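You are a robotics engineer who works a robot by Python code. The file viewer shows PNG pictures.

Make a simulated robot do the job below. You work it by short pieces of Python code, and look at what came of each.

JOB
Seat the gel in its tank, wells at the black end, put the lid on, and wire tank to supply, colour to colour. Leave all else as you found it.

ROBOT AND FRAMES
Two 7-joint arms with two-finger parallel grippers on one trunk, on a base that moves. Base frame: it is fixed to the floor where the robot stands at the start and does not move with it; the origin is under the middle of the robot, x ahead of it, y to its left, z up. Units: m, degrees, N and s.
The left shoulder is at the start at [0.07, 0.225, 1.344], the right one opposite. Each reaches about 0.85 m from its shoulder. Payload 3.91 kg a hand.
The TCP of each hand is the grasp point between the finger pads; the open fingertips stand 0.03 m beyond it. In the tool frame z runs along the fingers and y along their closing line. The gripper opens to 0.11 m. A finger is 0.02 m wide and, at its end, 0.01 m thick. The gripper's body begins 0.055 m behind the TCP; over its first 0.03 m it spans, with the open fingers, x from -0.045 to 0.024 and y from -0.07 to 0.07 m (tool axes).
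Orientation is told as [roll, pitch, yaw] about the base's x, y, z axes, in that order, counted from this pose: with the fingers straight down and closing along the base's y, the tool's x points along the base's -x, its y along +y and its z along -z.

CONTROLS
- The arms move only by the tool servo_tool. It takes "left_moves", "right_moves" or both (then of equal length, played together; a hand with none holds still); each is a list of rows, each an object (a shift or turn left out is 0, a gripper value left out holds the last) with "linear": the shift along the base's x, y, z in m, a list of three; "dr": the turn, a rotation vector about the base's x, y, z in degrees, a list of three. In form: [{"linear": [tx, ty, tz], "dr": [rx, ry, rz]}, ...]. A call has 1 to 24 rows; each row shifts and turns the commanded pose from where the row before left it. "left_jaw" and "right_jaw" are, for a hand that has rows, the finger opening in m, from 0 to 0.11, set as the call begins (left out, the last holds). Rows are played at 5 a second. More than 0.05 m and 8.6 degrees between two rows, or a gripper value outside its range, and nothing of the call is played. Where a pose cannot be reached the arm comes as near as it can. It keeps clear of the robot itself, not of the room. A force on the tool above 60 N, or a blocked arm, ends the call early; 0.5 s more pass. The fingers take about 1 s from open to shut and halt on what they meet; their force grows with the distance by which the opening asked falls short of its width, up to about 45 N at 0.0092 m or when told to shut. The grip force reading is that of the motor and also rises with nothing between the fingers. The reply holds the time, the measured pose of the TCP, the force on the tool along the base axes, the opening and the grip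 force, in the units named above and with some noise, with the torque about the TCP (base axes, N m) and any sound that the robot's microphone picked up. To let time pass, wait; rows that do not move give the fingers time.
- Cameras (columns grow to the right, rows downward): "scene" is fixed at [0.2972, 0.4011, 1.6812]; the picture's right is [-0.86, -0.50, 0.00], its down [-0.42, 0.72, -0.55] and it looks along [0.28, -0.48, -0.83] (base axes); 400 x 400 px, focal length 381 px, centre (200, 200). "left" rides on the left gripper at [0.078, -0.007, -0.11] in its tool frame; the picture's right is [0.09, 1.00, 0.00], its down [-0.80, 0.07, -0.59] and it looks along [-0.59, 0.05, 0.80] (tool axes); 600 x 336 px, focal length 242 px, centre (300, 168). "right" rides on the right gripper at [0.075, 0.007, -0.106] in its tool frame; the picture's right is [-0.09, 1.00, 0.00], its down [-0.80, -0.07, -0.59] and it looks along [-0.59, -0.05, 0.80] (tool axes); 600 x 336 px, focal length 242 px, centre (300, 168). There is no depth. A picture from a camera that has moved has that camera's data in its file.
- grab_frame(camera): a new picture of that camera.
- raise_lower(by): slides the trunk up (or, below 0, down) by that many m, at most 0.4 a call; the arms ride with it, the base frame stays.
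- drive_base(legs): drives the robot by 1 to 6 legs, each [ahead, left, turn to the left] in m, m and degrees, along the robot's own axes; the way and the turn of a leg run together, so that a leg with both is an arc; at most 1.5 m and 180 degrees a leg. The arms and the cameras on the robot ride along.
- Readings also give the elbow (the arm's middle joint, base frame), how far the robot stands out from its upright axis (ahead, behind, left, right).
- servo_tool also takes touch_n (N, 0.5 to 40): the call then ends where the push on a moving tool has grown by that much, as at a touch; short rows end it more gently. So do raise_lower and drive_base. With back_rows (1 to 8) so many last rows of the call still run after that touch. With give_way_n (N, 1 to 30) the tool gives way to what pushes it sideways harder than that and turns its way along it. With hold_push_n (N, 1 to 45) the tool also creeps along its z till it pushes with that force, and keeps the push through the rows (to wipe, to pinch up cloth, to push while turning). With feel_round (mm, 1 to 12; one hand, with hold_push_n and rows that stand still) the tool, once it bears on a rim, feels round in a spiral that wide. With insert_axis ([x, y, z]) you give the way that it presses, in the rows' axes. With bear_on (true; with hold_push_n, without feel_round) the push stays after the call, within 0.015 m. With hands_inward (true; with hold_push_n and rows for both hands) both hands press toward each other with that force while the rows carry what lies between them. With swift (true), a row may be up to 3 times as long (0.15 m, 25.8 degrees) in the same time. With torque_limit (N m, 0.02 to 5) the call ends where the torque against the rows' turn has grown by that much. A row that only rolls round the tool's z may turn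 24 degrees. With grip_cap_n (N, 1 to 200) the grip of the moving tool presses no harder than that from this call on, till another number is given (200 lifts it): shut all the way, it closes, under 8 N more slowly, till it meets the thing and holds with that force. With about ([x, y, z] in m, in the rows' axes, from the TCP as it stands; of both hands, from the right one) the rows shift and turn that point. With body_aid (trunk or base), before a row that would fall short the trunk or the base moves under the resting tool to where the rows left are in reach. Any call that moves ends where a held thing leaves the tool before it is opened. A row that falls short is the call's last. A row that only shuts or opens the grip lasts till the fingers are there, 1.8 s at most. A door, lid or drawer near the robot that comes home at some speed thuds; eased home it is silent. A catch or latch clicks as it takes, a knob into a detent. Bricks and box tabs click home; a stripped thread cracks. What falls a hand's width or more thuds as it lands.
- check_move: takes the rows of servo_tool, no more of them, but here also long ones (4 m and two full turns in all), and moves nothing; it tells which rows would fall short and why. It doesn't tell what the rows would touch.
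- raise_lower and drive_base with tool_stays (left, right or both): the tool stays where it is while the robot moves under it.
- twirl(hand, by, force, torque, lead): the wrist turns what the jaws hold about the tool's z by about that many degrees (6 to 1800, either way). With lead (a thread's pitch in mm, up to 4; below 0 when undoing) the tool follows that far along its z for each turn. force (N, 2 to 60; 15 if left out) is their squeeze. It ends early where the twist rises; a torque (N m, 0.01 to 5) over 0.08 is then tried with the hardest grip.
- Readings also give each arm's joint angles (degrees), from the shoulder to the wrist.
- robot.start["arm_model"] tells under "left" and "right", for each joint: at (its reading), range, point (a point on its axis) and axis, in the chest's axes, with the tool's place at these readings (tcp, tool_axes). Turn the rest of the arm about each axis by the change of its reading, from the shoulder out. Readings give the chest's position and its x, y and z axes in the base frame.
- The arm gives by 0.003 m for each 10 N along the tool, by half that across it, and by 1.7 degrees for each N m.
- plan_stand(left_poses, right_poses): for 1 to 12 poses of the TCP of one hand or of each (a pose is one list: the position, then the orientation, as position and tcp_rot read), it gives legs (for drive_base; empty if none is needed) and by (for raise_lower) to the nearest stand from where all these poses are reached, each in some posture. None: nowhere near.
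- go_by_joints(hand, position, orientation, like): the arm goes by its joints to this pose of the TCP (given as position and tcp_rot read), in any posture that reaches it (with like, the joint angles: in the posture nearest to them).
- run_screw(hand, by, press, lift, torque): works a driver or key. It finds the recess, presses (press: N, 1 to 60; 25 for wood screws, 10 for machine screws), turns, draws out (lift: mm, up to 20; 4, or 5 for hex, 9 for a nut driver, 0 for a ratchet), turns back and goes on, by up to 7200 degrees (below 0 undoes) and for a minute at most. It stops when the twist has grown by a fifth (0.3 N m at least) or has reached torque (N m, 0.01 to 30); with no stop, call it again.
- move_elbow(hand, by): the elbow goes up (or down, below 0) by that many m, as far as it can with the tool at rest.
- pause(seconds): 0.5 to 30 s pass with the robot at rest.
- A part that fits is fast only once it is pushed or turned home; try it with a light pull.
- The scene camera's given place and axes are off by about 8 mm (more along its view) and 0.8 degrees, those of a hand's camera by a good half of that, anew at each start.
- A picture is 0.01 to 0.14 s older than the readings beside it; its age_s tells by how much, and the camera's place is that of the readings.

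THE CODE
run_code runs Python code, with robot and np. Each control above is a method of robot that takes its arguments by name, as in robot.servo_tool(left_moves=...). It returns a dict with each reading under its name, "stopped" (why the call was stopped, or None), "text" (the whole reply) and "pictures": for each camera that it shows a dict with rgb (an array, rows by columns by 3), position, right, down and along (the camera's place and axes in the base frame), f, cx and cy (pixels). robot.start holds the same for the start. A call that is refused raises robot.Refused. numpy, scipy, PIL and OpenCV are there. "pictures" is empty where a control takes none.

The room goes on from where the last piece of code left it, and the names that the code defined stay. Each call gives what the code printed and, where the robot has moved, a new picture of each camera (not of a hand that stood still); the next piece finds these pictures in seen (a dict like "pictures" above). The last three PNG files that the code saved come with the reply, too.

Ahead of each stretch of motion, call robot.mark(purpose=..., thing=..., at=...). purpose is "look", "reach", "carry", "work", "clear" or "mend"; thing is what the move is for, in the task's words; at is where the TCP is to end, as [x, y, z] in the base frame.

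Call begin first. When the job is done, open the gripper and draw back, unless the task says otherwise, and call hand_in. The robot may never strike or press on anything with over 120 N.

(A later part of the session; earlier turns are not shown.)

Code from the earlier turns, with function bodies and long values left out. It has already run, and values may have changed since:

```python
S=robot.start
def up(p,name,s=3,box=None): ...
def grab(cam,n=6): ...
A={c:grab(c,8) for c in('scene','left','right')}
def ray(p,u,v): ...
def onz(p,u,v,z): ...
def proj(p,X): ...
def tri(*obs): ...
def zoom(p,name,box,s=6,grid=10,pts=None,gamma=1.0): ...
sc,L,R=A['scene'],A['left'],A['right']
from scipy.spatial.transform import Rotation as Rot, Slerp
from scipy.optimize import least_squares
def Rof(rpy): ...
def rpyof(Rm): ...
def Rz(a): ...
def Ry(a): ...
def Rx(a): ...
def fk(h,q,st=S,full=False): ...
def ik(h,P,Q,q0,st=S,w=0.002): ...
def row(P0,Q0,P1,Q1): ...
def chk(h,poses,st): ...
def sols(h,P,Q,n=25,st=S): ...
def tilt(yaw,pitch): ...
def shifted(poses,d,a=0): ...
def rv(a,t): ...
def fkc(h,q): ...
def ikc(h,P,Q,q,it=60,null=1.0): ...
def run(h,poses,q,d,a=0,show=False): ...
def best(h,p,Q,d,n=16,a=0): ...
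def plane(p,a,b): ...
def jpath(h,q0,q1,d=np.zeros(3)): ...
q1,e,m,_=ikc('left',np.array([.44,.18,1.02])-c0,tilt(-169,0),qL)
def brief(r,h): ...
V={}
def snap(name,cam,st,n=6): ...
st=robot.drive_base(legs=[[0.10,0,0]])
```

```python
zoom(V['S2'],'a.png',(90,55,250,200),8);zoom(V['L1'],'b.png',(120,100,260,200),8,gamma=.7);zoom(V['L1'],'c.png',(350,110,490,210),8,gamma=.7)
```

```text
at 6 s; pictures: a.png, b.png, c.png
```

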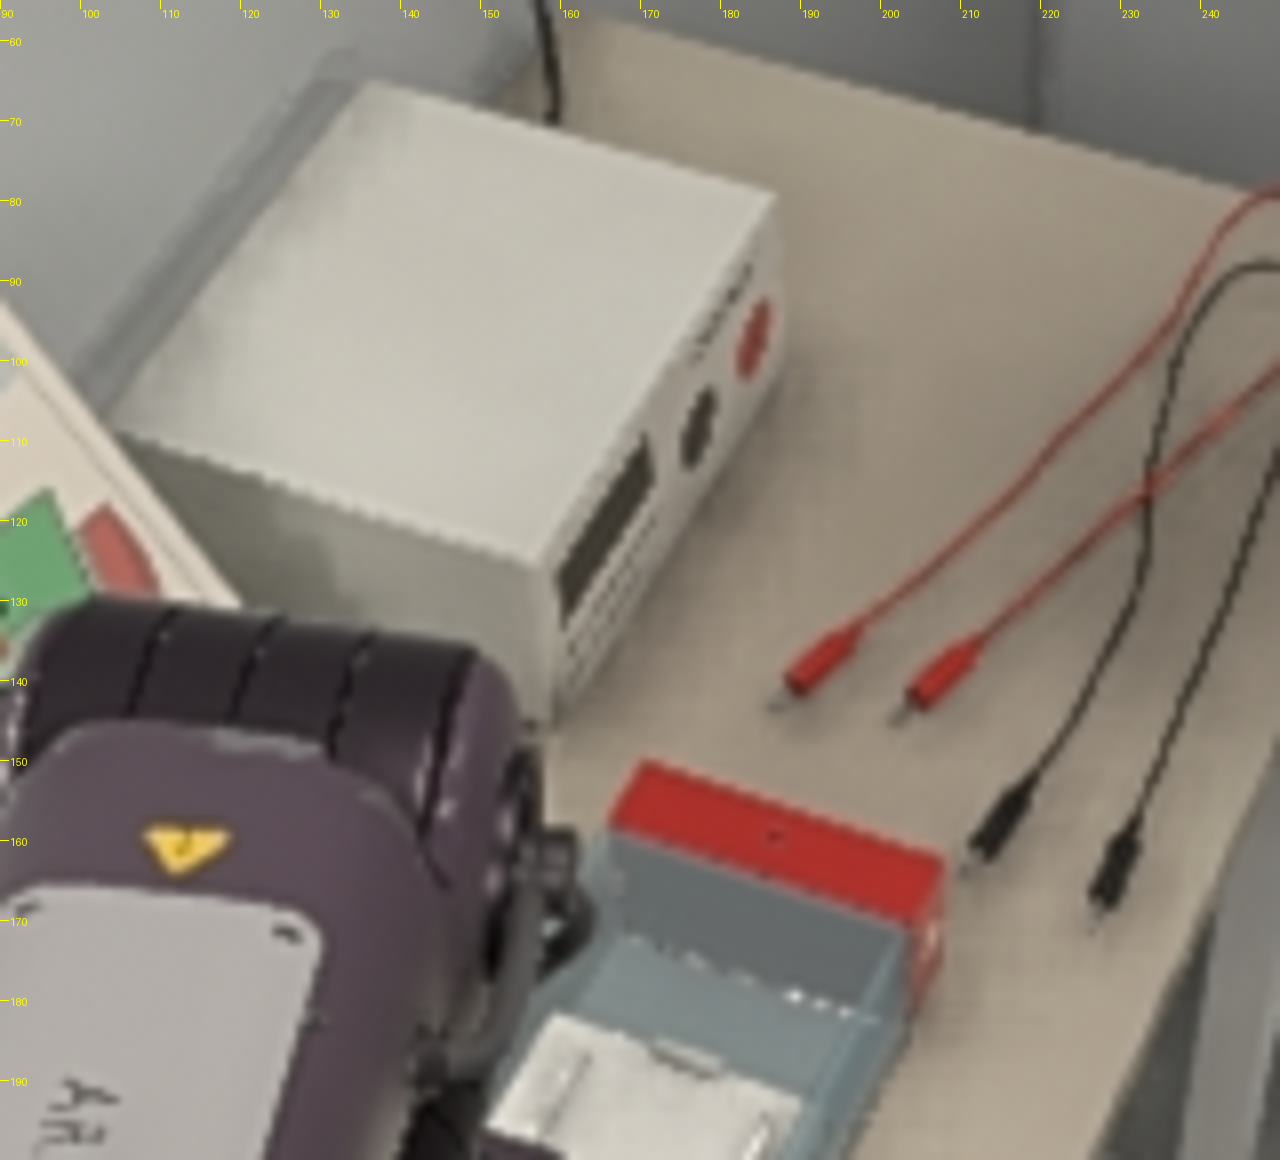

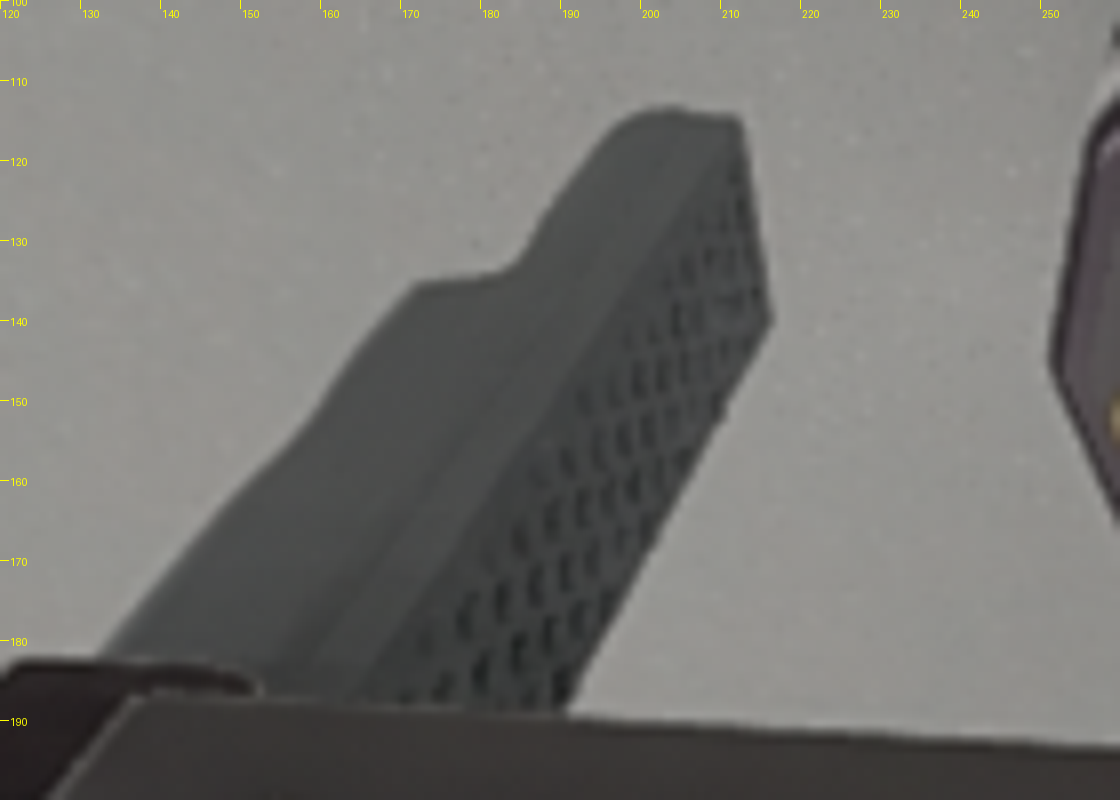

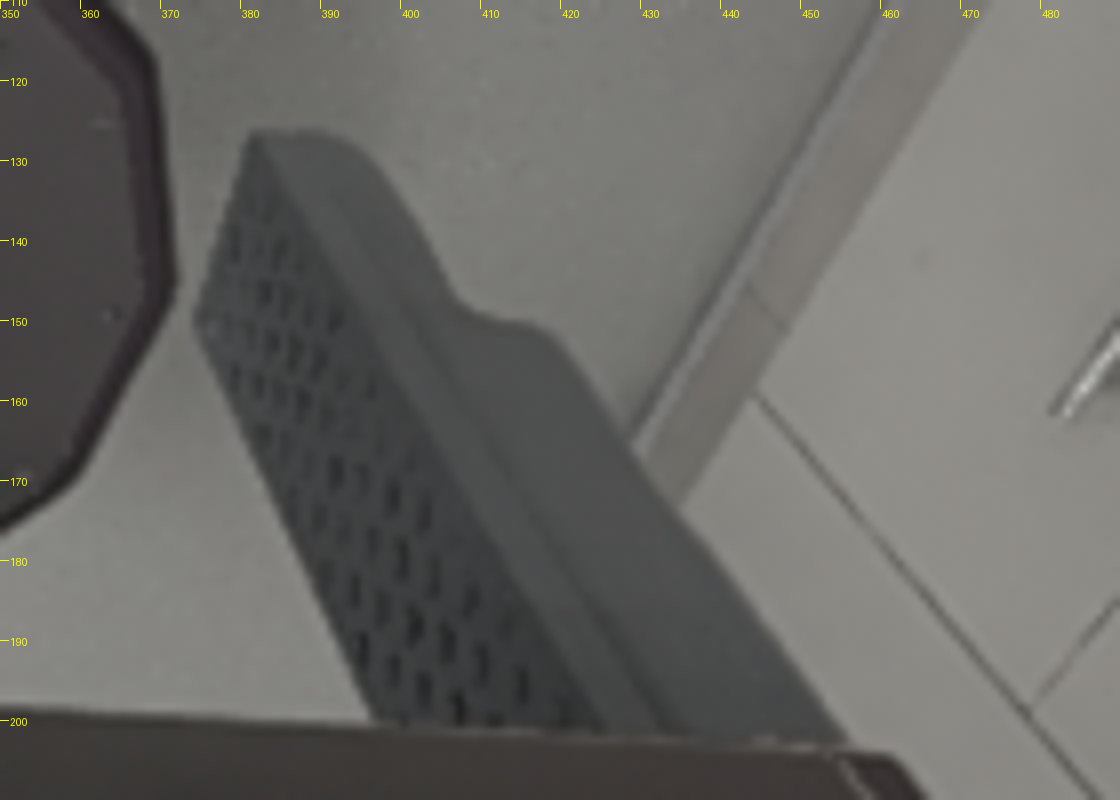

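```python
PR={}  # name -> [value, prior mean, prior sigma]
def par(n,v,s): PR[n]=[v,v,s]
for c,sp,sr in(('left',.003,.006),('right',.003,.006),('scene',.007,.012)):
    for i in range(3): par(f'{c}_t{i}',0,sp);par(f'{c}_r{i}',0,sr)
for h in('left','right'):
    for i in range(3): par(f'{h}_n{i}',0,.0005)
for n,v in dict(z0=.86,tx=.61,ty=0,ta=.125,W=.052,Lo=.118,Li=.093,H=.06,Ls=.105,Lp=.04,Wp=.049,Hp=.025,ra=.03,rb=.034,Lr=.028,Hr=.03,rc=.037,Wr=.012,
   lx=.57,ly=.28,la=.125,lW=.053,lL=.093,lH=.008,hW=.006,hL=.025,hH=.028,gx=.53,gy=.18,ga=.19,gW=.029,gL=.036,gH=.02,wu=.028,ws=.008,wH=.008).items(): par(n,v,.05)
par('pw',.01,.0007);par('pz',.03,.0007)
NOM={'left':np.array([.078,-.007,-.11]),'right':np.array([.075,.007,-.106])}
def camR(p): 
    M=np.array([p['right'],p['down'],p['along']]).T;u,_,vt=np.linalg.svd(M);return u@vt
def nomR(h): return Rot.from_matrix([p['Q'].T@camR(p) for p in V.values() if p['cam']==h]).mean().as_matrix()
NR={h:nomR(h) for h in('left','right')}
def val(): return {k:v[0] for k,v in PR.items()}
def toolpose(p,x=None):
    x=x or val();h=p['cam'];Q=camR(p)@NR[h].T
    return np.array(p['position'])-Q@(NOM[h]+[x[f'{h}_n{i}'] for i in range(3)]),Q
def fix(p,x=None,name=None):
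    x=x or val();c=p['cam'];M=camR(p);pos=np.array(p['position'])+M@[x[f'{c}_t{i}'] for i in range(3)]
    M=M@Rot.from_rotvec([x[f'{c}_r{i}'] for i in range(3)]).as_matrix()
    if name and f'{name}_t0' in x:
        pos=pos+[x[f'{name}_t{i}'] for i in range(3)];M=Rot.from_rotvec([x[f'{name}_r{i}'] for i in range(3)]).as_matrix()@M
    q=dict(p);q.update(position=pos,right=M[:,0],down=M[:,1],along=M[:,2]);return q
def F(n): return fix(V[n],None,n)
def obj(x,o,u,v,w):
    a=x[o+'a'];return np.array([x[o+'x']+u*np.cos(a)-v*np.sin(a),x[o+'y']+u*np.sin(a)+v*np.cos(a),x['z0']+w])
OB=[];CODE={}
def ob(view,expr,u,v,s=.5):
    OB.append((view,expr,u,v,s))
    if V[view]['cam']!='scene' and f'{view}_t0' not in PR:
        for i in range(3): par(f'{view}_t{i}',0,.0003);par(f'{view}_r{i}',0,.0008)
def free(n,X,s=.1):
    for i in range(3): par(f'{n}{i}',X[i],s)
def env(x):
    e=dict(x);e['np']=np
    e['T']=lambda u,v,w:obj(x,'t',u,v,w);e['D']=lambda u,v,w:obj(x,'l',u,v,w);e['G']=lambda u,v,w:obj(x,'g',u,v,w)
    e['O']=lambda o,u,v,w:obj(x,o,u,v,w)
    e['X']=lambda n:np.array([x[n+'0'],x[n+'1'],x[n+'2']])
    def K(view,a,b,c):
        P,Q=toolpose(V[view],x);X=P+Q@[a,b,c]
        if f'{view}_t0' in x:
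            o=np.array(V[view]['position']);X=o+[x[f'{view}_t{i}'] for i in range(3)]+Rot.from_rotvec([x[f'{view}_r{i}'] for i in range(3)]).as_matrix()@(X-o)
        return X
    e['K']=K;return e
def ev(expr): return eval(expr,env(val()))
def solve(show=1.2):
    names=list(PR);x0=np.array([PR[n][0] for n in names],float);mu=np.array([PR[n][1] for n in names],float);sg=np.array([PR[n][2] for n in names])
    for o in OB:
        if o[1] not in CODE: CODE[o[1]]=compile(o[1],'e','eval')
    def px(z):
        x=dict(zip(names,z));e=env(x);cams={n:fix(V[n],x,n) for n in {o[0] for o in OB}}
        return np.array([proj(cams[n],eval(CODE[ex],e))-[u,v] for n,ex,u,v,s in OB])
    sw=np.array([o[4] for o in OB])[:,None]
    def f(z): return np.r_[(px(z)/sw).ravel(),(z-mu)/sg]
    s=least_squares(f,x0,x_scale=np.minimum(sg,.003),loss='soft_l1',f_scale=2,max_nfev=15)
    for n,v in zip(names,s.x): PR[n][0]=v
    global SD;SD=dict(zip(names,np.sqrt(np.diag(np.linalg.inv(s.jac.T@s.jac)))))
    e=px(s.x);print('rms',np.sqrt((e**2).mean()).round(2),'n',len(OB))
    for o,r in zip(OB,e):
        if np.abs(r).max()>show*o[4]*2: print('  ',o[0],o[1],r.round(1))
def pv(s): print({n:f'{PR[n][0]:.4f}±{SD[n]:.4f}' for n in s.split()})
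for vw,lst in {
'L0':[('T(-W,-Lo,H)',102.2,26),('T(-W,-Li,H)',132.6,24.2),('T(W,-Lo,H)',148.8,126.6),('T(W,-Li,H)',172.8,125.8),('T(-W,Li,H)',332.2,12.8),('T(-W,Lo,H)',363.2,11.2),('T(W,Li,H)',329.6,118.2),('T(W,Lo,H)',353.6,117),('T(-W,Li,0)',327.2,9.2,1),('T(0,Ls,H)',344.6,71.8,.3),('T(0,-Ls,H)',140.4,82.4,.3),
 ('T(Wp,-Lp,Hp)',222,109),('T(Wp,Lp,Hp)',286,105.8),('T(-rb,-Lr,Hr)',213.4,38),('T(-ra,-Lr,Hr)',214,41.6),('T(-rb,Lr,Hr)',268.2,35),('T(-ra,Lr,Hr)',268.4,38.6),('T(ra,-Lr,Hr)',227.2,97.4,1),('T(rb,-Lr,Hr)',227.8,100.6,1),('T(ra,Lr,Hr)',275,95.2,1),('T(rb,Lr,Hr)',275,98,1),('T(-Wr,-Lp,Hr)',207.6,61),('T(Wr,-Lp,Hr)',213.2,82.2),('T(-Wr,Lp,Hr)',281.4,56.6),('T(Wr,Lp,Hr)',283.6,78.6),
 ('D(lL,-lW,lH)',431.5,115.6),('D(lL,lW,lH)',510.7,112),('D(-hL,hW,hH)',532.8,16,1),('D(-hL,-hW,hH)',519,15.5,1),('D(hL,-hW,hH)',499,65.7,1),('D(hL,hW,hH)',511,64,1),('D(-hL,-hW,lH)',505.5,15,1),('D(hL,-hW,lH)',488,61.5,1),
 ('G(wu,-1.5*ws,wH)',407.6,27.4,.3),('G(wu,-.5*ws,wH)',414.9,26.3,.3),('G(wu,.5*ws,wH)',422.1,25.2,.3),('G(wu,1.5*ws,wH)',429.4,24.2,.3),('G(wu,2.5*ws,wH)',436.8,23,.3),('G(gL,-gW+.00125,gH)',396.5,40.8),('G(gL,gW-.00125,gH)',447.3,33.6),('G(gL,-gW,0)',389,38,1),
 ('X("rA")',110.3,105.4,.7),('X("rB")',85,73.6,.7)],
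'L2':[('T(-W,Lo,H)',368.7,107.5),('T(-W,Li,H)',396.2,110.8),('T(-W,Lo,0)',357.7,87.7),('T(0,Ls,H)',403.9,51.8,.3),('T(-Wp,Lp,Hp)',435,101.5),('T(-Wp,-Lp,Hp)',502.5,111),('T(Wp,-Lp,Hp)',571,11.2),('T(rb,Lr,Hr)',492.8,16.2),('T(ra,Lr,Hr)',490.8,20.8),('T(rb,-Lr,Hr)',553.7,27.2,1),('T(-ra,Lr,Hr)',454.7,89),('T(-rb,Lr,Hr)',453,92.7),('T(-ra,-Lr,Hr)',506.3,97.3),('T(-rb,-Lr,Hr)',504.7,100.5),('T(Wr,-Lp,Hr)',546.7,56.3),('T(-Wr,-Lp,Hr)',529.3,81.2),('T(Wr,rc,Hr)',469.5,42.8),('T(-Wr,rc,Hr)',456.7,68.8),
 ('D(-lL,-lW,lH)',252.7,120.7),('D(-lL,lW,lH)',161.8,109.3),('D(-hL,hW,hH)',187.5,58.3,1),('D(-hL,-hW,hH)',202.5,59.3,1),('D(-hL,-hW,lH)',208.8,54.5,1),('X("tc")',142.5,113.5),
 ('G(wu,2.5*ws,wH)',278.1,60.4,.3),('G(wu,1.5*ws,wH)',285.6,60.8,.3),('G(wu,.5*ws,wH)',293.1,61.3,.3),('G(wu,-.5*ws,wH)',300.5,61.7,.3),('G(wu,-1.5*ws,wH)',308,62.2,.3),('G(wu,-2.5*ws,wH)',315.5,62.6,.3),('G(gL,-gW+.00125,gH)',324.5,55,1),('G(gL,gW-.00125,gH)',269.6,53),('G(-gL,-gW+.00125,gH)',317.4,120.8),('G(-gL,gW-.00125,gH)',270.5,118.8),('G(gL,-gW,0)',322.5,49,1),('G(gL,gW,0)',271.5,46.3,1)],
'L1':[('X("tc")',131.7,24.5),('D(-lL,-lW,lH)',268.2,31),('D(-lL,lW,lH)',155.3,13.2),('G(-gL,-gW+.00125,gH)',349.8,26.8),('G(-gL,gW-.00125,gH)',291.7,23),
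 ('K("L1",pw,-.055,pz)',212.4,114.6),('K("L1",-pw,-.055,pz)',216.7,140.2),('K("L1",pw,.055,pz)',381.2,126.5),('K("L1",-pw,.055,pz)',374,150.2)],
'R2':[('T(-W,-Lo,H)',449.3,134),('T(-W,-Li,H)',475.6,129.4),('T(-W,-Lo,0)',430.3,115),('T(-W,-Li,0)',451.7,110.6),('T(0,-Ls,H)',456.1,167.9,.3),('T(Wp,-Lp,Hp)',488,171.9),('T(Wp,Lp,Hp)',549.9,161.9),('T(-Wp,-Lp,Hp)',505,111.7),('T(-Wp,Lp,Hp)',579,98.6),('T(-Wr,Lp,Hr)',571.4,127.1),('T(Wr,Lp,Hr)',563.4,143),('X("rA")',376,178.7,.7),('X("rB")',368,158.4,.7),('X("bA")',405.8,124.2,.7),('X("bB")',410,90.3,.7),('K("R2",pw,.055,pz)',377.3,117.3),('K("R2",-pw,.055,pz)',375,142.7),('K("R2",pw,-.055,pz)',213.5,131.5,1.5),('K("R2",-pw,-.055,pz)',220.8,154,1.5)],
'S0':[('T(0,Ls,H)',147.7,229.3),('T(W,Lo,H)',124.7,226.8),('T(W,Li,H)',130.3,217),('T(-W,Li,H)',171.8,233),('T(-W,Lo,H)',166.8,243.3),('T(-W,Lo,0)',168,253.3),('T(W,Lo,0)',128.2,238),('D(lL,-lW,lH)',91.5,276.8),('D(lL,lW,lH)',64.8,321.3),('D(-lL,-lW,lH)',167.5,309),('D(-lL,lW,lH)',144,358),('X("tc")',146.5,379,1),('G(wu,-2.5*ws,wH)',148.8,269),('G(wu,2.5*ws,wH)',141.8,285.3)],
'S2':[('T(W,-Lo,H)',170.5,149.9),('T(W,-Li,H)',165.9,157.9),('T(-W,-Lo,H)',208.3,162.3),('T(-W,-Li,H)',204.8,170.8),('T(0,-Ls,H)',186.8,159.5),('T(Wp,-Lp,Hp)',159.9,181.5),('X("rA")',186,144,1),('X("rB")',201.5,145.5,1),('X("bA")',210.3,164,1),('X("bB")',226.5,171,1)]}.items():
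    for o in lst: ob(vw,*o)
free('rA',[.67,-.18,.866]);free('rB',[.63,-.2,.866]);free('bA',[.58,-.16,.866]);free('bB',[.54,-.16,.866]);free('tc',[.45,.35,.86])
import time;t=time.time();solve();print(time.time()-t)
pv('z0 tx ty ta W Lo Li H Ls Lp Wp Hp ra rb Lr Hr rc Wr');pv('lx ly la lW lL lH hW hL hH');pv('gx gy ga gW gL gH wu ws wH pw pz')
for c in('left','right','scene'): pv(' '.join(f'{c}_{k}{i}' for k in 'tr' for i in range(3)))
for n in('rA','rB','bA','bB','tc'): pv(f'{n}0 {n}1 {n}2')
for n in('L0','L1','L2','R0','R2'): print(n,(toolpose(V[n])[0]-V[n]['P']).round(4))
```

```text
rms 0.92 n 131
   L0 T(0,-Ls,H) [ 1.  -0.3]
   L2 G(gL,-gW,0) [1.6 3.1]
   R2 T(Wp,Lp,Hp) [-1.2 -0. ]
   R2 X("rA") [5.2 0.9]
   R2 X("rB") [3.8 1. ]
   R2 X("bA") [-1.8  0.1]
   R2 X("bB") [-2.2  0.2]
   R2 K("R2",pw,.055,pz) [-4.2 -0.1]
   R2 K("R2",-pw,.055,pz) [-4.3 -0.4]
   R2 K("R2",pw,-.055,pz) [-6.1 -0. ]
   R2 K("R2",-pw,-.055,pz) [-5.   0.9]
   S0 X("tc") [-2.2 -2.7]
8.47374701499939
{'z0': '0.8536±0.0016', 'tx': '0.6136±0.0004', 'ty': '-0.0066±0.0005', 'ta': '0.1263±0.0023', 'W': '0.0527±0.0002', 'Lo': '0.1228±0.0005', 'Li': '0.0943±0.0004', 'H': '0.0563±0.0008', 'Ls': '0.1087±0.0004', 'Lp': '0.0416±0.0002', 'Wp': '0.0481±0.0003', 'Hp': '0.0235±0.0009', 'ra': '0.0310±0.0002', 'rb': '0.0345±0.0002', 'Lr': '0.0297±0.0002', 'Hr': '0.0294±0.0009', 'rc': '0.0388±0.0004', 'Wr': '0.0119±0.0002'}
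{'lx': '0.5621±0.0005', 'ly': '0.2852±0.0007', 'la': '0.1271±0.0034', 'lW': '0.0538±0.0003', 'lL': '0.0937±0.0005', 'lH': '0.0067±0.0012', 'hW': '0.0066±0.0004', 'hL': '0.0239±0.0004', 'hH': '0.0291±0.0013'}
{'gx': '0.5314±0.0004', 'gy': '0.1796±0.0003', 'ga': '0.1968±0.0045', 'gW': '0.0286±0.0002', 'gL': '0.0360±0.0003', 'gH': '0.0200±0.0012', 'wu': '0.0261±0.0003', 'ws': '0.0080±0.0001', 'wH': '0.0072±0.0009', 'pw': '0.0095±0.0002', 'pz': '0.0294±0.0008'}
{'left_t0': '0.0021±0.0005', 'left_t1': '0.0036±0.0008', 'left_t2': '-0.0062±0.0009', 'left_r0': '-0.0030±0.0025', 'left_r1': '-0.0047±0.0021', 'left_r2': '0.0108±0.0018'}
{'right_t0': '0.0067±0.0015', 'right_t1': '0.0012±0.0010', 'right_t2': '-0.0116±0.0020', 'right_r0': '-0.0018±0.0038', 'right_r1': '-0.0002±0.0039', 'right_r2': '0.0033±0.0025'}
{'scene_t0': '0.0031±0.0048', 'scene_t1': '0.0071±0.0050', 'scene_t2': '0.0077±0.0030', 'scene_r0': '-0.0094±0.0052', 'scene_r1': '0.0042±0.0052', 'scene_r2': '0.0010±0.0035'}
{'rA0': '0.6768±0.0031', 'rA1': '-0.1927±0.0045', 'rA2': '0.8651±0.0055'}
{'rB0': '0.6381±0.0019', 'rB1': '-0.2100±0.0035', 'rB2': '0.8625±0.0041'}
{'bA0': '0.5842±0.0022', 'bA1': '-0.1710±0.0021', 'bA2': '0.8617±0.0040'}
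{'bB0': '0.5382±0.0016', 'bB1': '-0.1729±0.0021', 'bB2': '0.8594±0.0039'}
{'tc0': '0.4446±0.0013', 'tc1': '0.3536±0.0019', 'tc2': '0.8528±0.0035'}
L0 [ 0.0012  0.0014 -0.0014]
L1 [-0.0005  0.0011 -0.0012]
L2 [ 0.0003  0.0012 -0.0012]
R0 [0.0007 0.001  0.0003]
R2 [-0.0006  0.0007  0.0011]
at 6 s; pictures: none, as the robot has not moved
```

```python
for c in('left','right','scene'): par(c+'_f',0,.015);par(c+'_k',0,.02)
_fix0=fix
def fix(p,x=None,name=None):
    x=x or val();q=_fix0(p,x,name);q['f']=p['f']*(1+x[p['cam']+'_f']);q['k']=x[p['cam']+'_k'];return q
def proj(p,X):
    X=np.asarray(X,float)-np.array(p['position']);w=X@np.array(p['along']);a=(X@np.array(p['right']))/w;b=(X@np.array(p['down']))/w
    s=1+p.get('k',0)*(a*a+b*b)
    return np.stack([p['cx']+p['f']*a*s,p['cy']+p['f']*b*s],-1)
def ray(p,u,v):
    a0=(u-p['cx'])/p['f'];b0=(v-p['cy'])/p['f'];a,b=a0,b0
    for i in range(5): s=1+p.get('k',0)*(a*a+b*b);a,b=a0/s,b0/s
    d=np.array(p['along'])+np.array(p['right'])*a+np.array(p['down'])*b
    return np.array(p['position'],float),d/np.linalg.norm(d)
solve();solve()
def pcal():
    for c in('left','right','scene'): pv(' '.join(f'{c}_{k}{i}' for k in 'tr' for i in range(3))+f' {c}_f {c}_k')
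pcal()
pv('z0 tx ty ta W Lo Li H Ls Lp Wp Hp ra rb Lr Hr rc Wr');pv('lx ly la lW lL lH hW hL hH');pv('gx gy ga gW gL gH wu ws wH pw pz')
zoom(V['R0'],'a.png',(130,115,250,215),8,gamma=.7)
```

```text
rms 0.41 n 131
   L0 T(0,-Ls,H) [ 0.8 -0.4]
   L2 G(gL,-gW,0) [1.5 2.7]
rms 0.41 n 131
   L0 T(0,-Ls,H) [ 0.8 -0.4]
   L2 G(gL,-gW,0) [1.5 2.7]
{'left_t0': '0.0012±0.0006', 'left_t1': '0.0019±0.0008', 'left_t2': '-0.0038±0.0013', 'left_r0': '-0.0032±0.0026', 'left_r1': '-0.0026±0.0023', 'left_r2': '0.0078±0.0018', 'left_f': '-0.0024±0.0054', 'left_k': '0.0011±0.0020'}
{'right_t0': '0.0046±0.0012', 'right_t1': '0.0009±0.0010', 'right_t2': '-0.0123±0.0023', 'right_r0': '0.0013±0.0037', 'right_r1': '-0.0085±0.0058', 'right_r2': '-0.0001±0.0024', 'right_f': '0.0056±0.0106', 'right_k': '-0.0022±0.0042'}
{'scene_t0': '0.0023±0.0048', 'scene_t1': '0.0032±0.0049', 'scene_t2': '0.0011±0.0061', 'scene_r0': '-0.0155±0.0051', 'scene_r1': '0.0055±0.0052', 'scene_r2': '-0.0029±0.0034', 'scene_f': '0.0046±0.0075', 'scene_k': '-0.0039±0.0155'}
{'z0': '0.8470±0.0014', 'tx': '0.6147±0.0004', 'ty': '-0.0082±0.0005', 'ta': '0.1293±0.0023', 'W': '0.0533±0.0002', 'Lo': '0.1243±0.0004', 'Li': '0.0955±0.0004', 'H': '0.0569±0.0008', 'Ls': '0.1102±0.0004', 'Lp': '0.0420±0.0002', 'Wp': '0.0487±0.0003', 'Hp': '0.0232±0.0009', 'ra': '0.0314±0.0002', 'rb': '0.0350±0.0002', 'Lr': '0.0301±0.0002', 'Hr': '0.0294±0.0009', 'rc': '0.0392±0.0004', 'Wr': '0.0121±0.0002'}
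{'lx': '0.5615±0.0005', 'ly': '0.2870±0.0007', 'la': '0.1309±0.0034', 'lW': '0.0544±0.0003', 'lL': '0.0944±0.0005', 'lH': '0.0076±0.0013', 'hW': '0.0067±0.0004', 'hL': '0.0241±0.0004', 'hH': '0.0299±0.0013'}
{'gx': '0.5310±0.0004', 'gy': '0.1800±0.0003', 'ga': '0.2132±0.0041', 'gW': '0.0290±0.0002', 'gL': '0.0363±0.0003', 'gH': '0.0200±0.0011', 'wu': '0.0263±0.0003', 'ws': '0.0081±0.0001', 'wH': '0.0073±0.0009', 'pw': '0.0094±0.0002', 'pz': '0.0305±0.0007'}
at 6 s; pictures: a.png
```

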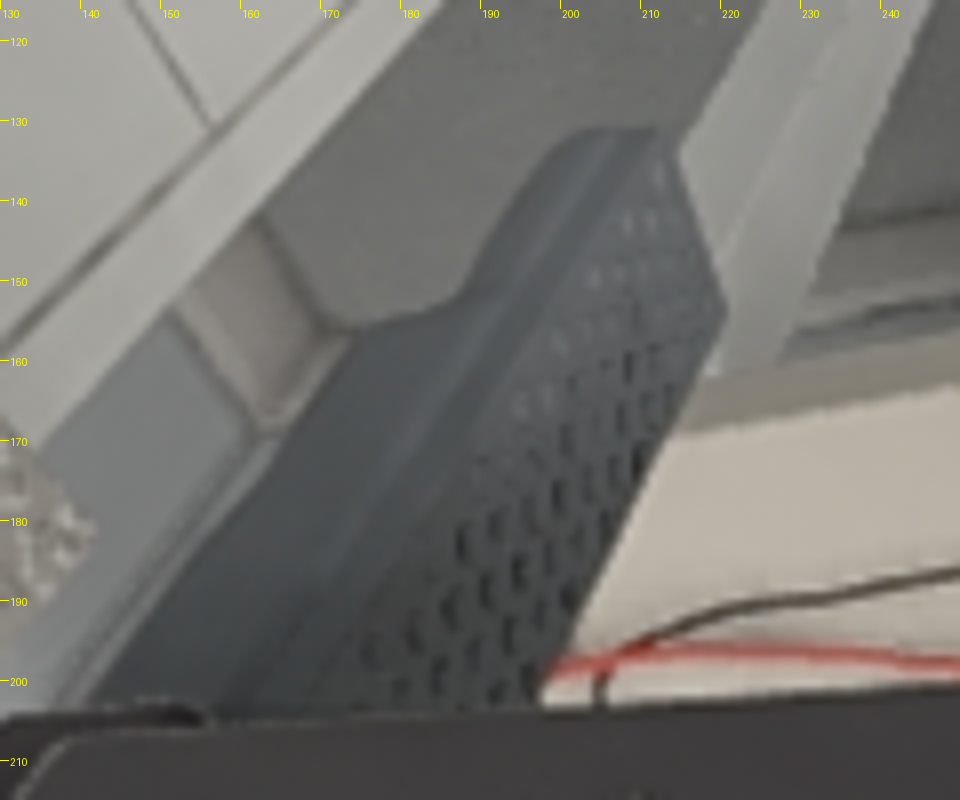

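```python
for c in('left','right','scene'): PR[c+'_f']=[0,0,.001];PR[c+'_k']=[0,0,.0005]
OB[:]=[o for o in OB if not(o[0]=='R2' and '-.055' in o[1]) and not (o[0]=='L2' and o[1]=='G(gL,-gW,0)')]
ob('R2','K("R2",pw,-.055,pz)',212.6,131.0);ob('R2','K("R2",-pw,-.055,pz)',220.9,154.2)
solve();solve();pcal()
pv('z0 tx ty ta W Lo Li H Ls Lp Wp Hp ra rb Lr Hr rc Wr');pv('lx ly la lW lL lH hW hL hH');pv('gx gy ga gW gL gH wu ws wH pw pz')
def toolray(n,u,v):
    P,Q=toolpose(V[n]);o,d=ray(fix(V[n]),u,v);return Q.T@(o-P),Q.T@d
for u,v in[(204,113.3),(197,116),(190,125),(185,133),(172,135.7),(165,143),(158,153),(148,163),(132,182),(392,126.6),(398,132),(407,148),(417,151),(425,161),(437,178),(456,203)]:
    o,d=toolray('L1',u,v);print((u,v),[(o+d*(x-o[0])/d[0]).round(4).tolist()[1:] for x in(.0095,.006)])
```

```text
rms 0.36 n 130
   L0 T(0,-Ls,H) [ 0.8 -0.4]
rms 0.36 n 130
   L0 T(0,-Ls,H) [ 0.8 -0.4]
{'left_t0': '0.0014±0.0005', 'left_t1': '0.0018±0.0008', 'left_t2': '-0.0042±0.0009', 'left_r0': '-0.0034±0.0025', 'left_r1': '-0.0030±0.0021', 'left_r2': '0.0076±0.0017', 'left_f': '-0.0001±0.0010', 'left_k': '0.0001±0.0005'}
{'right_t0': '0.0045±0.0007', 'right_t1': '0.0011±0.0009', 'right_t2': '-0.0116±0.0009', 'right_r0': '0.0015±0.0035', 'right_r1': '-0.0085±0.0025', 'right_r2': '-0.0005±0.0019', 'right_f': '0.0001±0.0010', 'right_k': '-0.0000±0.0005'}
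{'scene_t0': '0.0025±0.0048', 'scene_t1': '0.0024±0.0047', 'scene_t2': '0.0047±0.0027', 'scene_r0': '-0.0164±0.0049', 'scene_r1': '0.0053±0.0051', 'scene_r2': '-0.0029±0.0033', 'scene_f': '0.0001±0.0010', 'scene_k': '-0.0000±0.0005'}
{'z0': '0.8473±0.0013', 'tx': '0.6147±0.0004', 'ty': '-0.0080±0.0004', 'ta': '0.1293±0.0021', 'W': '0.0533±0.0002', 'Lo': '0.1243±0.0003', 'Li': '0.0955±0.0003', 'H': '0.0567±0.0008', 'Ls': '0.1101±0.0003', 'Lp': '0.0420±0.0002', 'Wp': '0.0487±0.0002', 'Hp': '0.0230±0.0008', 'ra': '0.0314±0.0002', 'rb': '0.0350±0.0002', 'Lr': '0.0300±0.0002', 'Hr': '0.0291±0.0008', 'rc': '0.0391±0.0004', 'Wr': '0.0121±0.0002'}
{'lx': '0.5615±0.0005', 'ly': '0.2868±0.0006', 'la': '0.1307±0.0033', 'lW': '0.0544±0.0003', 'lL': '0.0944±0.0005', 'lH': '0.0073±0.0012', 'hW': '0.0067±0.0004', 'hL': '0.0241±0.0004', 'hH': '0.0297±0.0013'}
{'gx': '0.5310±0.0003', 'gy': '0.1800±0.0003', 'ga': '0.2124±0.0040', 'gW': '0.0290±0.0002', 'gL': '0.0362±0.0003', 'gH': '0.0197±0.0011', 'wu': '0.0264±0.0003', 'ws': '0.0081±0.0001', 'wH': '0.0071±0.0009', 'pw': '0.0095±0.0001', 'pz': '0.0304±0.0007'}
(204, 113.3) [[-0.0608, 0.0311], [-0.0636, 0.0385]]
(197, 116) [[-0.0636, 0.0265], [-0.0666, 0.0337]]
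(190, 125) [[-0.0636, 0.0141], [-0.0665, 0.0206]]
(185, 133) [[-0.0629, 0.0045], [-0.0658, 0.0105]]
(172, 135.7) [[-0.0683, 0.0007], [-0.0715, 0.0065]]
(165, 143) [[-0.0686, -0.007], [-0.0719, -0.0016]]
(158, 153) [[-0.0679, -0.0163], [-0.0711, -0.0113]]
(148, 163) [[-0.0685, -0.0247], [-0.0717, -0.0201]]
(132, 182) [[-0.0684, -0.0381], [-0.0716, -0.0342]]
(392, 126.6) [[0.0626, 0.0316], [0.066, 0.039]]
(398, 132) [[0.0642, 0.0243], [0.0678, 0.0313]]
(407, 148) [[0.063, 0.0047], [0.0664, 0.0107]]
(417, 151) [[0.0679, 0.0021], [0.0716, 0.008]]
(425, 161) [[0.0683, -0.0079], [0.072, -0.0024]]
(437, 178) [[0.0681, -0.0224], [0.0718, -0.0178]]
(456, 203) [[0.0685, -0.0396], [0.0722, -0.0358]]
at 6 s; pictures: none, as the robot has not moved
```

```python
def cur(h):
    p=robot.grab_frame(camera=h)['pictures'][h];p=dict(p);p['cam']=h;return toolpose(p)
from scipy.interpolate import PchipInterpolator
def rows_for(P,Q,wps,step=.035,ang=7.5,nmin=2,corner=.03,ease=True):
    # path through way points, corners rounded, eased at both ends
    Ps=[np.array(P,float)]+[np.array(w[0],float) for w in wps];Qs=[Q]+[w[1] for w in wps]
    seg=[max(np.linalg.norm(Ps[i+1]-Ps[i])/step,np.degrees(Rot.from_matrix(Qs[i+1]@Qs[i].T).magnitude())/ang,1e-3) for i in range(len(wps))]
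    s=np.r_[0,np.cumsum(seg)];sl=Slerp(s,Rot.from_matrix(Qs));Ps=np.array(Ps)
    pos=PchipInterpolator(s,Ps) if len(wps)>1 else (lambda t:Ps[0]+(Ps[1]-Ps[0])*t/s[-1])
    n=max(nmin,int(np.ceil(s[-1]+(1 if ease else 0))))
    while True:
        w=np.ones(n)
        if ease and n>2: w[0]=w[-1]=.5
        t=np.r_[0,np.cumsum(w)]/w.sum()*s[-1];t[-1]=s[-1]
        X=[pos(a) for a in t];Rm=sl(t).as_matrix()
        rows=[row(X[i],Rm[i],X[i+1],Rm[i+1]) for i in range(n)]
        if max(np.linalg.norm(r['linear']) for r in rows)<.049 and max(np.linalg.norm(r['dr']) for r in rows)<8.5: return rows
        n+=1
ZERO={'linear':[0,0,0],'dr':[0,0,0]}
def go(h,wps,jaw=None,still=0,check=True,start=None,step=.035,ang=7.5,nmin=2,ease=True,**kw):
    global st
    P,Q=start or cur(h);rows=rows_for(P,Q,wps,step,ang,nmin,ease=ease)+[ZERO]*still
    assert len(rows)<=24,len(rows)
    if check:
        c=robot.check_move(**{h+'_moves':rows})
        if 'short' in c['text']: print('NOT MOVED:',c['text']);return None
    a={h+'_moves':rows}
    if jaw is not None:a[h+'_jaw']=jaw
    st=robot.servo_tool(**a,**kw);brief(st,h)
    P,Q=cur(h);print('  rows',len(rows),'now',P.round(4),rpyof(Q).round(2),'err mm',((P-wps[-1][0])*1000).round(1),'deg',np.degrees(Rot.from_matrix(Q@wps[-1][1].T).as_rotvec()).round(2))
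    return st
x=val();gy=np.degrees(x['ga'])-180
robot.mark(purpose='reach',thing='gel tray',at=[x['gx'],x['gy'],.8875])
go('left',[([x['gx'],x['gy'],.925],tilt(gy,0))],jaw=.072)
snap('L3','left',st)
def box(o,a,b,z0,z1): return [obj(val(),o,s*a,t*b,z) for s in(-1,1) for t in(-1,1) for z in(z0,z1)]
zoom(V['L3'],'a.png',(200,40,400,200),7,pts=proj(F('L3'),box('g',x['gL'],x['gW'],0,x['gH'])))
```

```text
left stopped: None | pos [0.5287, 0.1806, 0.9268] rot [-0.2, 0.0, -167.8] F [0.1, 0.9, 1.0] T [0.03, 0.0, -0.01] w 0.0719 g 0.0 q [93.5, 38.1, -124.4, 104.1, -57.9, -5.1, -13.9]
    left joints allow a turn about the tool's z of : [160.0, -190.0]
  rows 4 now [0.5295 0.1802 0.9258] [-1.6000e-01  0.0000e+00 -1.6765e+02] err mm [-1.4  0.2  0.8] deg [0.16 0.03 0.18]
at 8 s; pictures: scene, left, a.png
```

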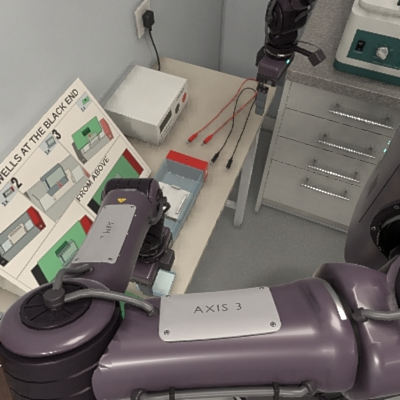

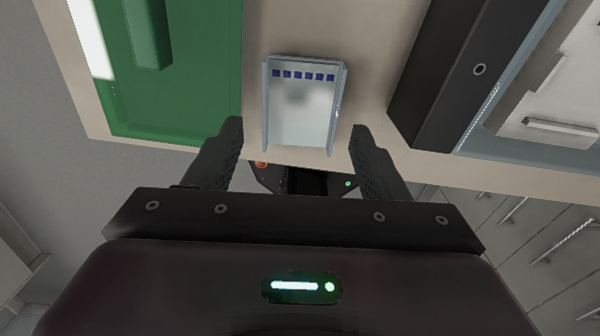

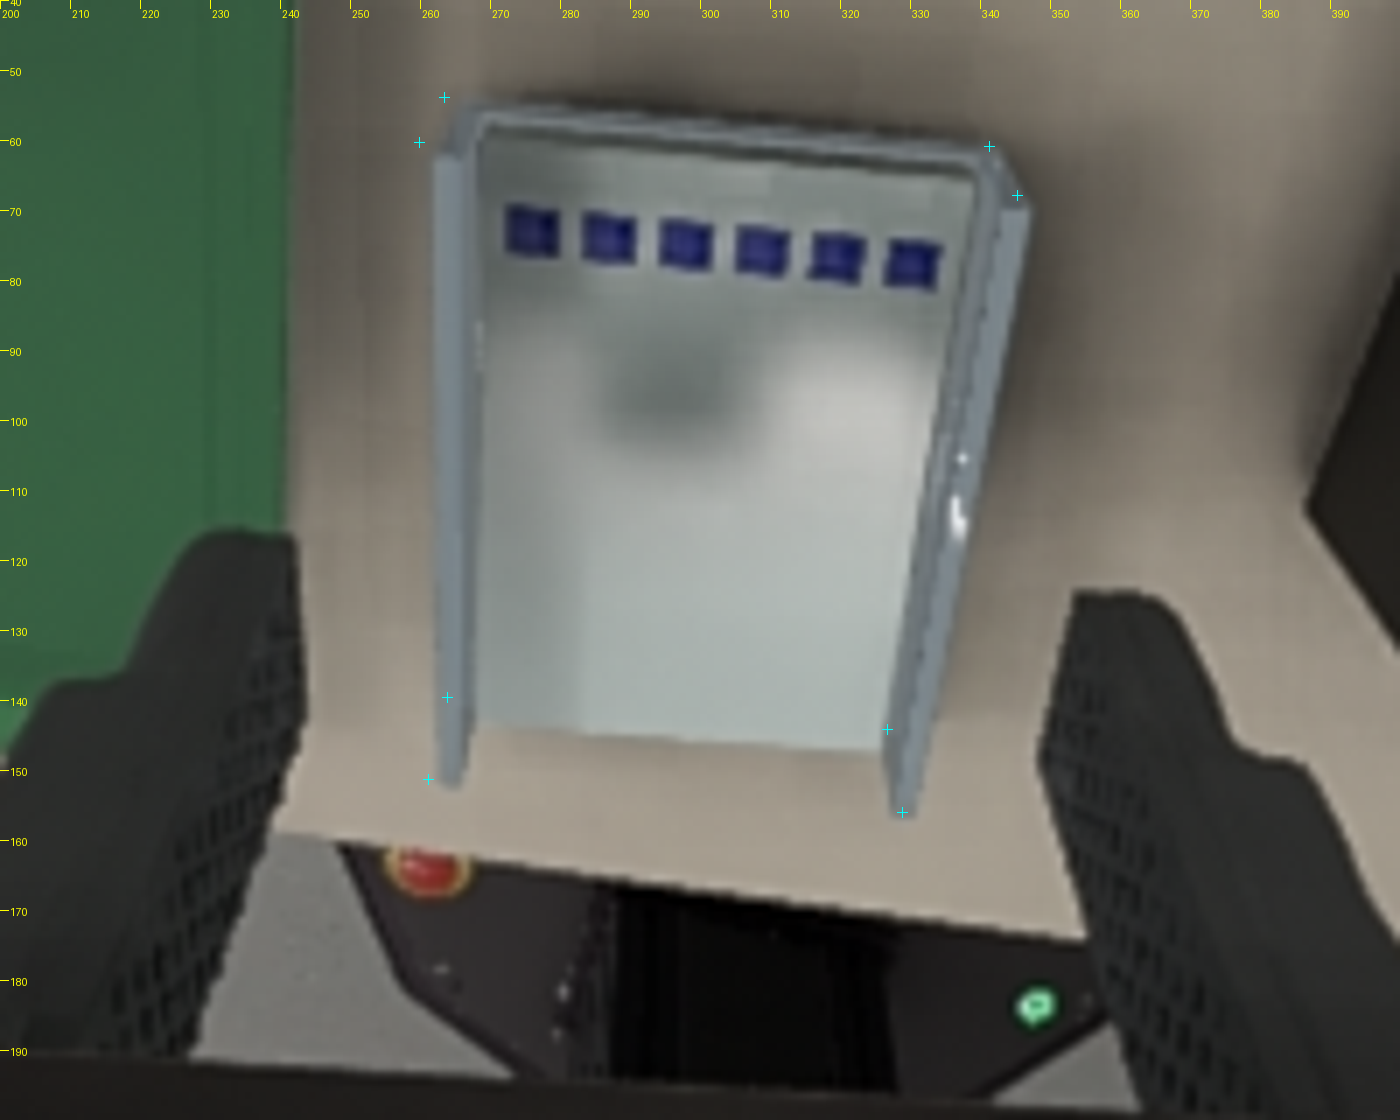

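```python
zoom(V['L3'],'a.png',(380,0,600,180),6,pts=proj(F('L3'),[ev(e) for e in('T(0,Ls,H)','T(-W,Lo,H)','T(-W,Li,H)','T(-W,Lo,0)','T(-Wp,Lp,Hp)','T(-rb,Lr,Hr)','T(-ra,Lr,Hr)')]))
zoom(V['L3'],'b.png',(60,0,260,170),6,pts=proj(F('L3'),[ev(e) for e in('D(-lL,lW,lH)','D(-hL,hW,hH)','D(-hL,-hW,hH)','D(-hL,-hW,lH)','X("tc")')]))
```

```text
at 8 s; pictures: a.png, b.png
```

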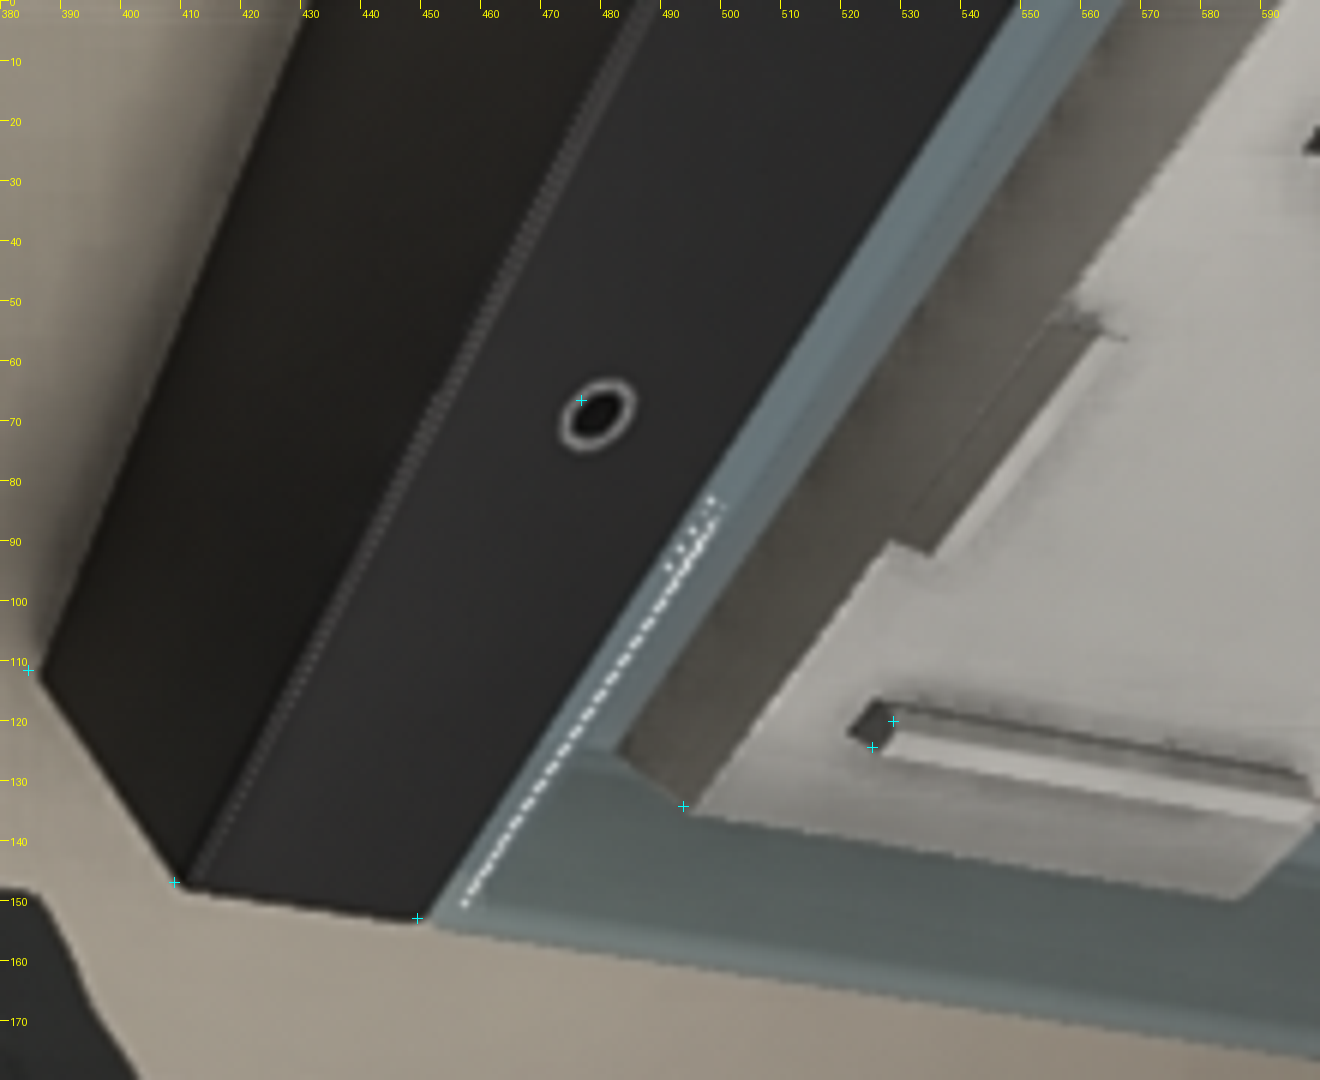

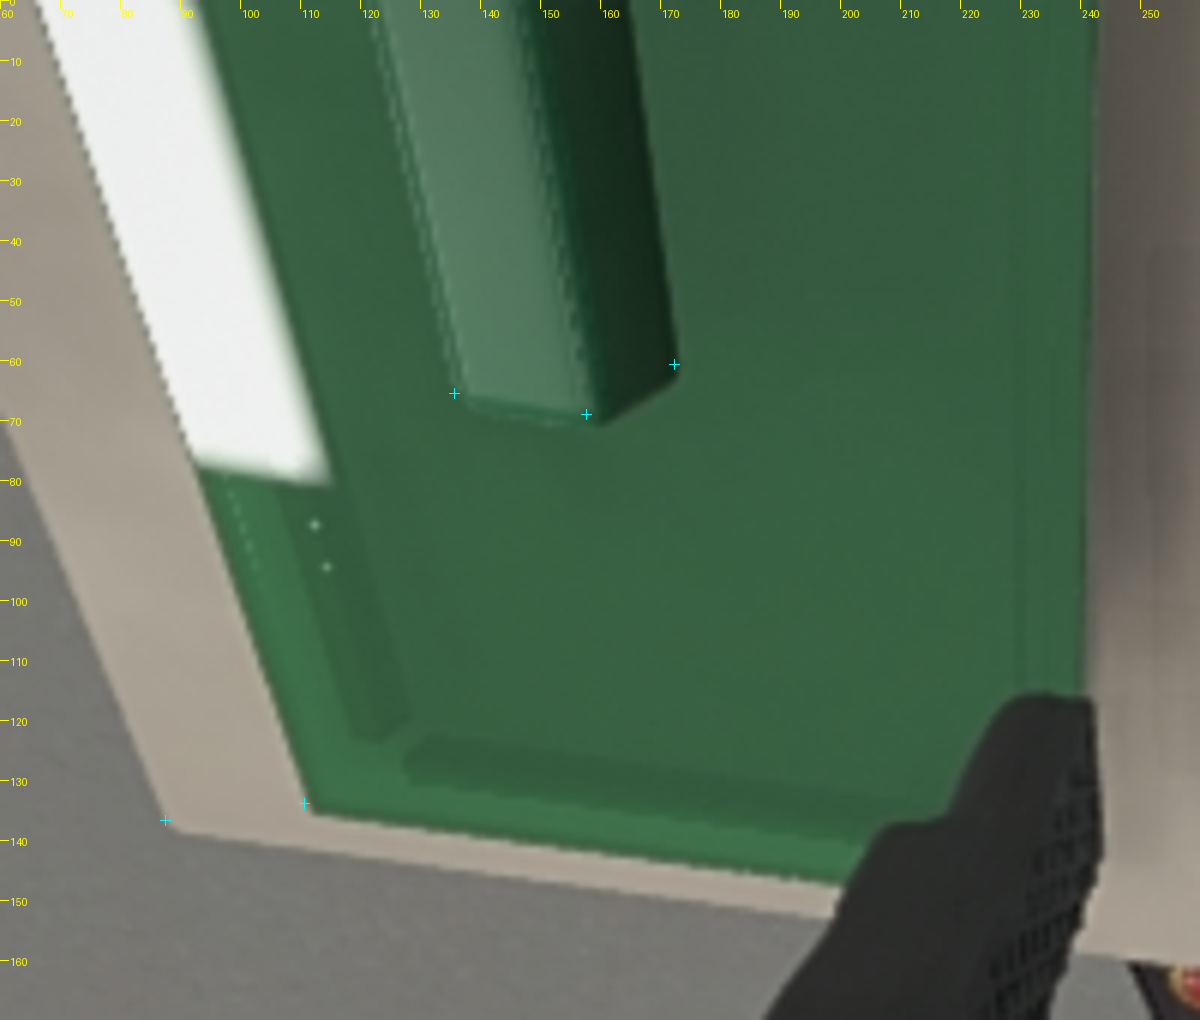

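```python
for o in [('G(wu,2.5*ws,wH)',276,73,.3),('G(wu,1.5*ws,wH)',287,74,.3),('G(wu,.5*ws,wH)',298,74.9,.3),('G(wu,-.5*ws,wH)',308.8,75.8,.3),('G(wu,-1.5*ws,wH)',319.5,76.7,.3),('G(wu,-2.5*ws,wH)',330.2,77.8,.3),('G(gL,gW,gH)',262,62.3),('G(gL,-gW,gH)',347.2,69.8),('G(-gL,gW-.00125,gH)',264.2,152.4),('G(-gL,-gW+.00125,gH)',329,157),
 ('K("L3",pw,-.036,pz)',242.2,116.7),('K("L3",-pw,-.036,pz)',244,142.5,1),('K("L3",pw,.036,pz)',353.3,124.4),('K("L3",-pw,.036,pz)',348,148.7),
 ('T(0,Ls,H)',479.6,69.2,.3),('T(-W,Lo,H)',410.5,148.3),('T(-W,Li,H)',450.8,154),('T(-W,Lo,0)',386.5,113),('T(-Wp,Lp,Hp)',495,135.6),('T(-rb,Lr,Hr)',526.7,125.6),('T(-ra,Lr,Hr)',530,121.6),('T(-Wp,-Lp,Hp)',586.5,150),('T(-Wr,Lp,Hr)',535,92.6),('T(-Wr,Lp,Hp)',528.4,89.8),('T(Wr,Lp,Hr)',563.8,55),
 ('D(-lL,lW,lH)',112,135.5),('D(-hL,hW,hH)',137.5,68,1),('D(-hL,-hW,hH)',159.8,71,1),('D(-hL,-hW,lH)',173.3,63,1),('X("tc")',89.3,138.7)]: ob('L3',*o)
def loosen(t=.0007,r=.001):
    for n in V:
        for i in range(3):
            if f'{n}_t{i}' in PR: PR[f'{n}_t{i}'][2]=t;PR[f'{n}_r{i}'][2]=r
loosen();solve();solve();pcal()
pv('z0 tx ty ta W Lo Li H Ls Lp Wp Hp ra rb Lr Hr rc Wr');pv('lx ly la lW lL lH hW hL hH');pv('gx gy ga gW gL gH wu ws wH pw pz')
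for n in('L0','L1','L2','L3'): pv(f'{n}_t0 {n}_t1 {n}_t2');print((toolpose(V[n])[0]-V[n]['P']).round(4))
```

```text
rms 0.35 n 160
   L0 T(0,-Ls,H) [ 0.9 -0.3]
rms 0.35 n 160
   L0 T(0,-Ls,H) [ 0.9 -0.3]
{'left_t0': '0.0013±0.0005', 'left_t1': '0.0012±0.0008', 'left_t2': '-0.0041±0.0008', 'left_r0': '-0.0064±0.0021', 'left_r1': '-0.0023±0.0019', 'left_r2': '0.0084±0.0017', 'left_f': '-0.0002±0.0010', 'left_k': '0.0001±0.0005'}
{'right_t0': '0.0046±0.0007', 'right_t1': '0.0011±0.0009', 'right_t2': '-0.0116±0.0009', 'right_r0': '0.0021±0.0037', 'right_r1': '-0.0085±0.0027', 'right_r2': '-0.0012±0.0020', 'right_f': '0.0001±0.0010', 'right_k': '-0.0000±0.0005'}
{'scene_t0': '0.0025±0.0048', 'scene_t1': '0.0031±0.0047', 'scene_t2': '0.0067±0.0028', 'scene_r0': '-0.0156±0.0049', 'scene_r1': '0.0055±0.0051', 'scene_r2': '-0.0025±0.0033', 'scene_f': '0.0001±0.0010', 'scene_k': '0.0000±0.0005'}
{'z0': '0.8481±0.0013', 'tx': '0.6144±0.0005', 'ty': '-0.0082±0.0005', 'ta': '0.1292±0.0021', 'W': '0.0533±0.0002', 'Lo': '0.1241±0.0004', 'Li': '0.0954±0.0003', 'H': '0.0562±0.0006', 'Ls': '0.1098±0.0003', 'Lp': '0.0419±0.0002', 'Wp': '0.0487±0.0002', 'Hp': '0.0225±0.0007', 'ra': '0.0314±0.0002', 'rb': '0.0349±0.0002', 'Lr': '0.0300±0.0002', 'Hr': '0.0286±0.0007', 'rc': '0.0391±0.0004', 'Wr': '0.0121±0.0001'}
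{'lx': '0.5613±0.0006', 'ly': '0.2860±0.0008', 'la': '0.1308±0.0032', 'lW': '0.0542±0.0003', 'lL': '0.0940±0.0005', 'lH': '0.0077±0.0010', 'hW': '0.0067±0.0003', 'hL': '0.0241±0.0003', 'hH': '0.0298±0.0011'}
{'gx': '0.5308±0.0005', 'gy': '0.1795±0.0005', 'ga': '0.2113±0.0032', 'gW': '0.0289±0.0002', 'gL': '0.0361±0.0002', 'gH': '0.0196±0.0009', 'wu': '0.0263±0.0003', 'ws': '0.0080±0.0000', 'wH': '0.0070±0.0007', 'pw': '0.0095±0.0001', 'pz': '0.0304±0.0007'}
{'L0_t0': '-0.0008±0.0007', 'L0_t1': '-0.0005±0.0006', 'L0_t2': '0.0000±0.0005'}
[ 0.0006  0.0011 -0.0019]
{'L1_t0': '0.0003±0.0005', 'L1_t1': '-0.0002±0.0005', 'L1_t2': '0.0002±0.0006'}
[ 0.0001  0.0015 -0.0017]
{'L2_t0': '-0.0001±0.0005', 'L2_t1': '-0.0002±0.0005', 'L2_t2': '-0.0000±0.0004'}
[ 0.0008  0.0016 -0.0017]
{'L3_t0': '0.0002±0.0005', 'L3_t1': '0.0010±0.0005', 'L3_t2': '-0.0003±0.0004'}
[ 0.0009 -0.0004 -0.001 ]
at 8 s; pictures: none, as the robot has not moved
```

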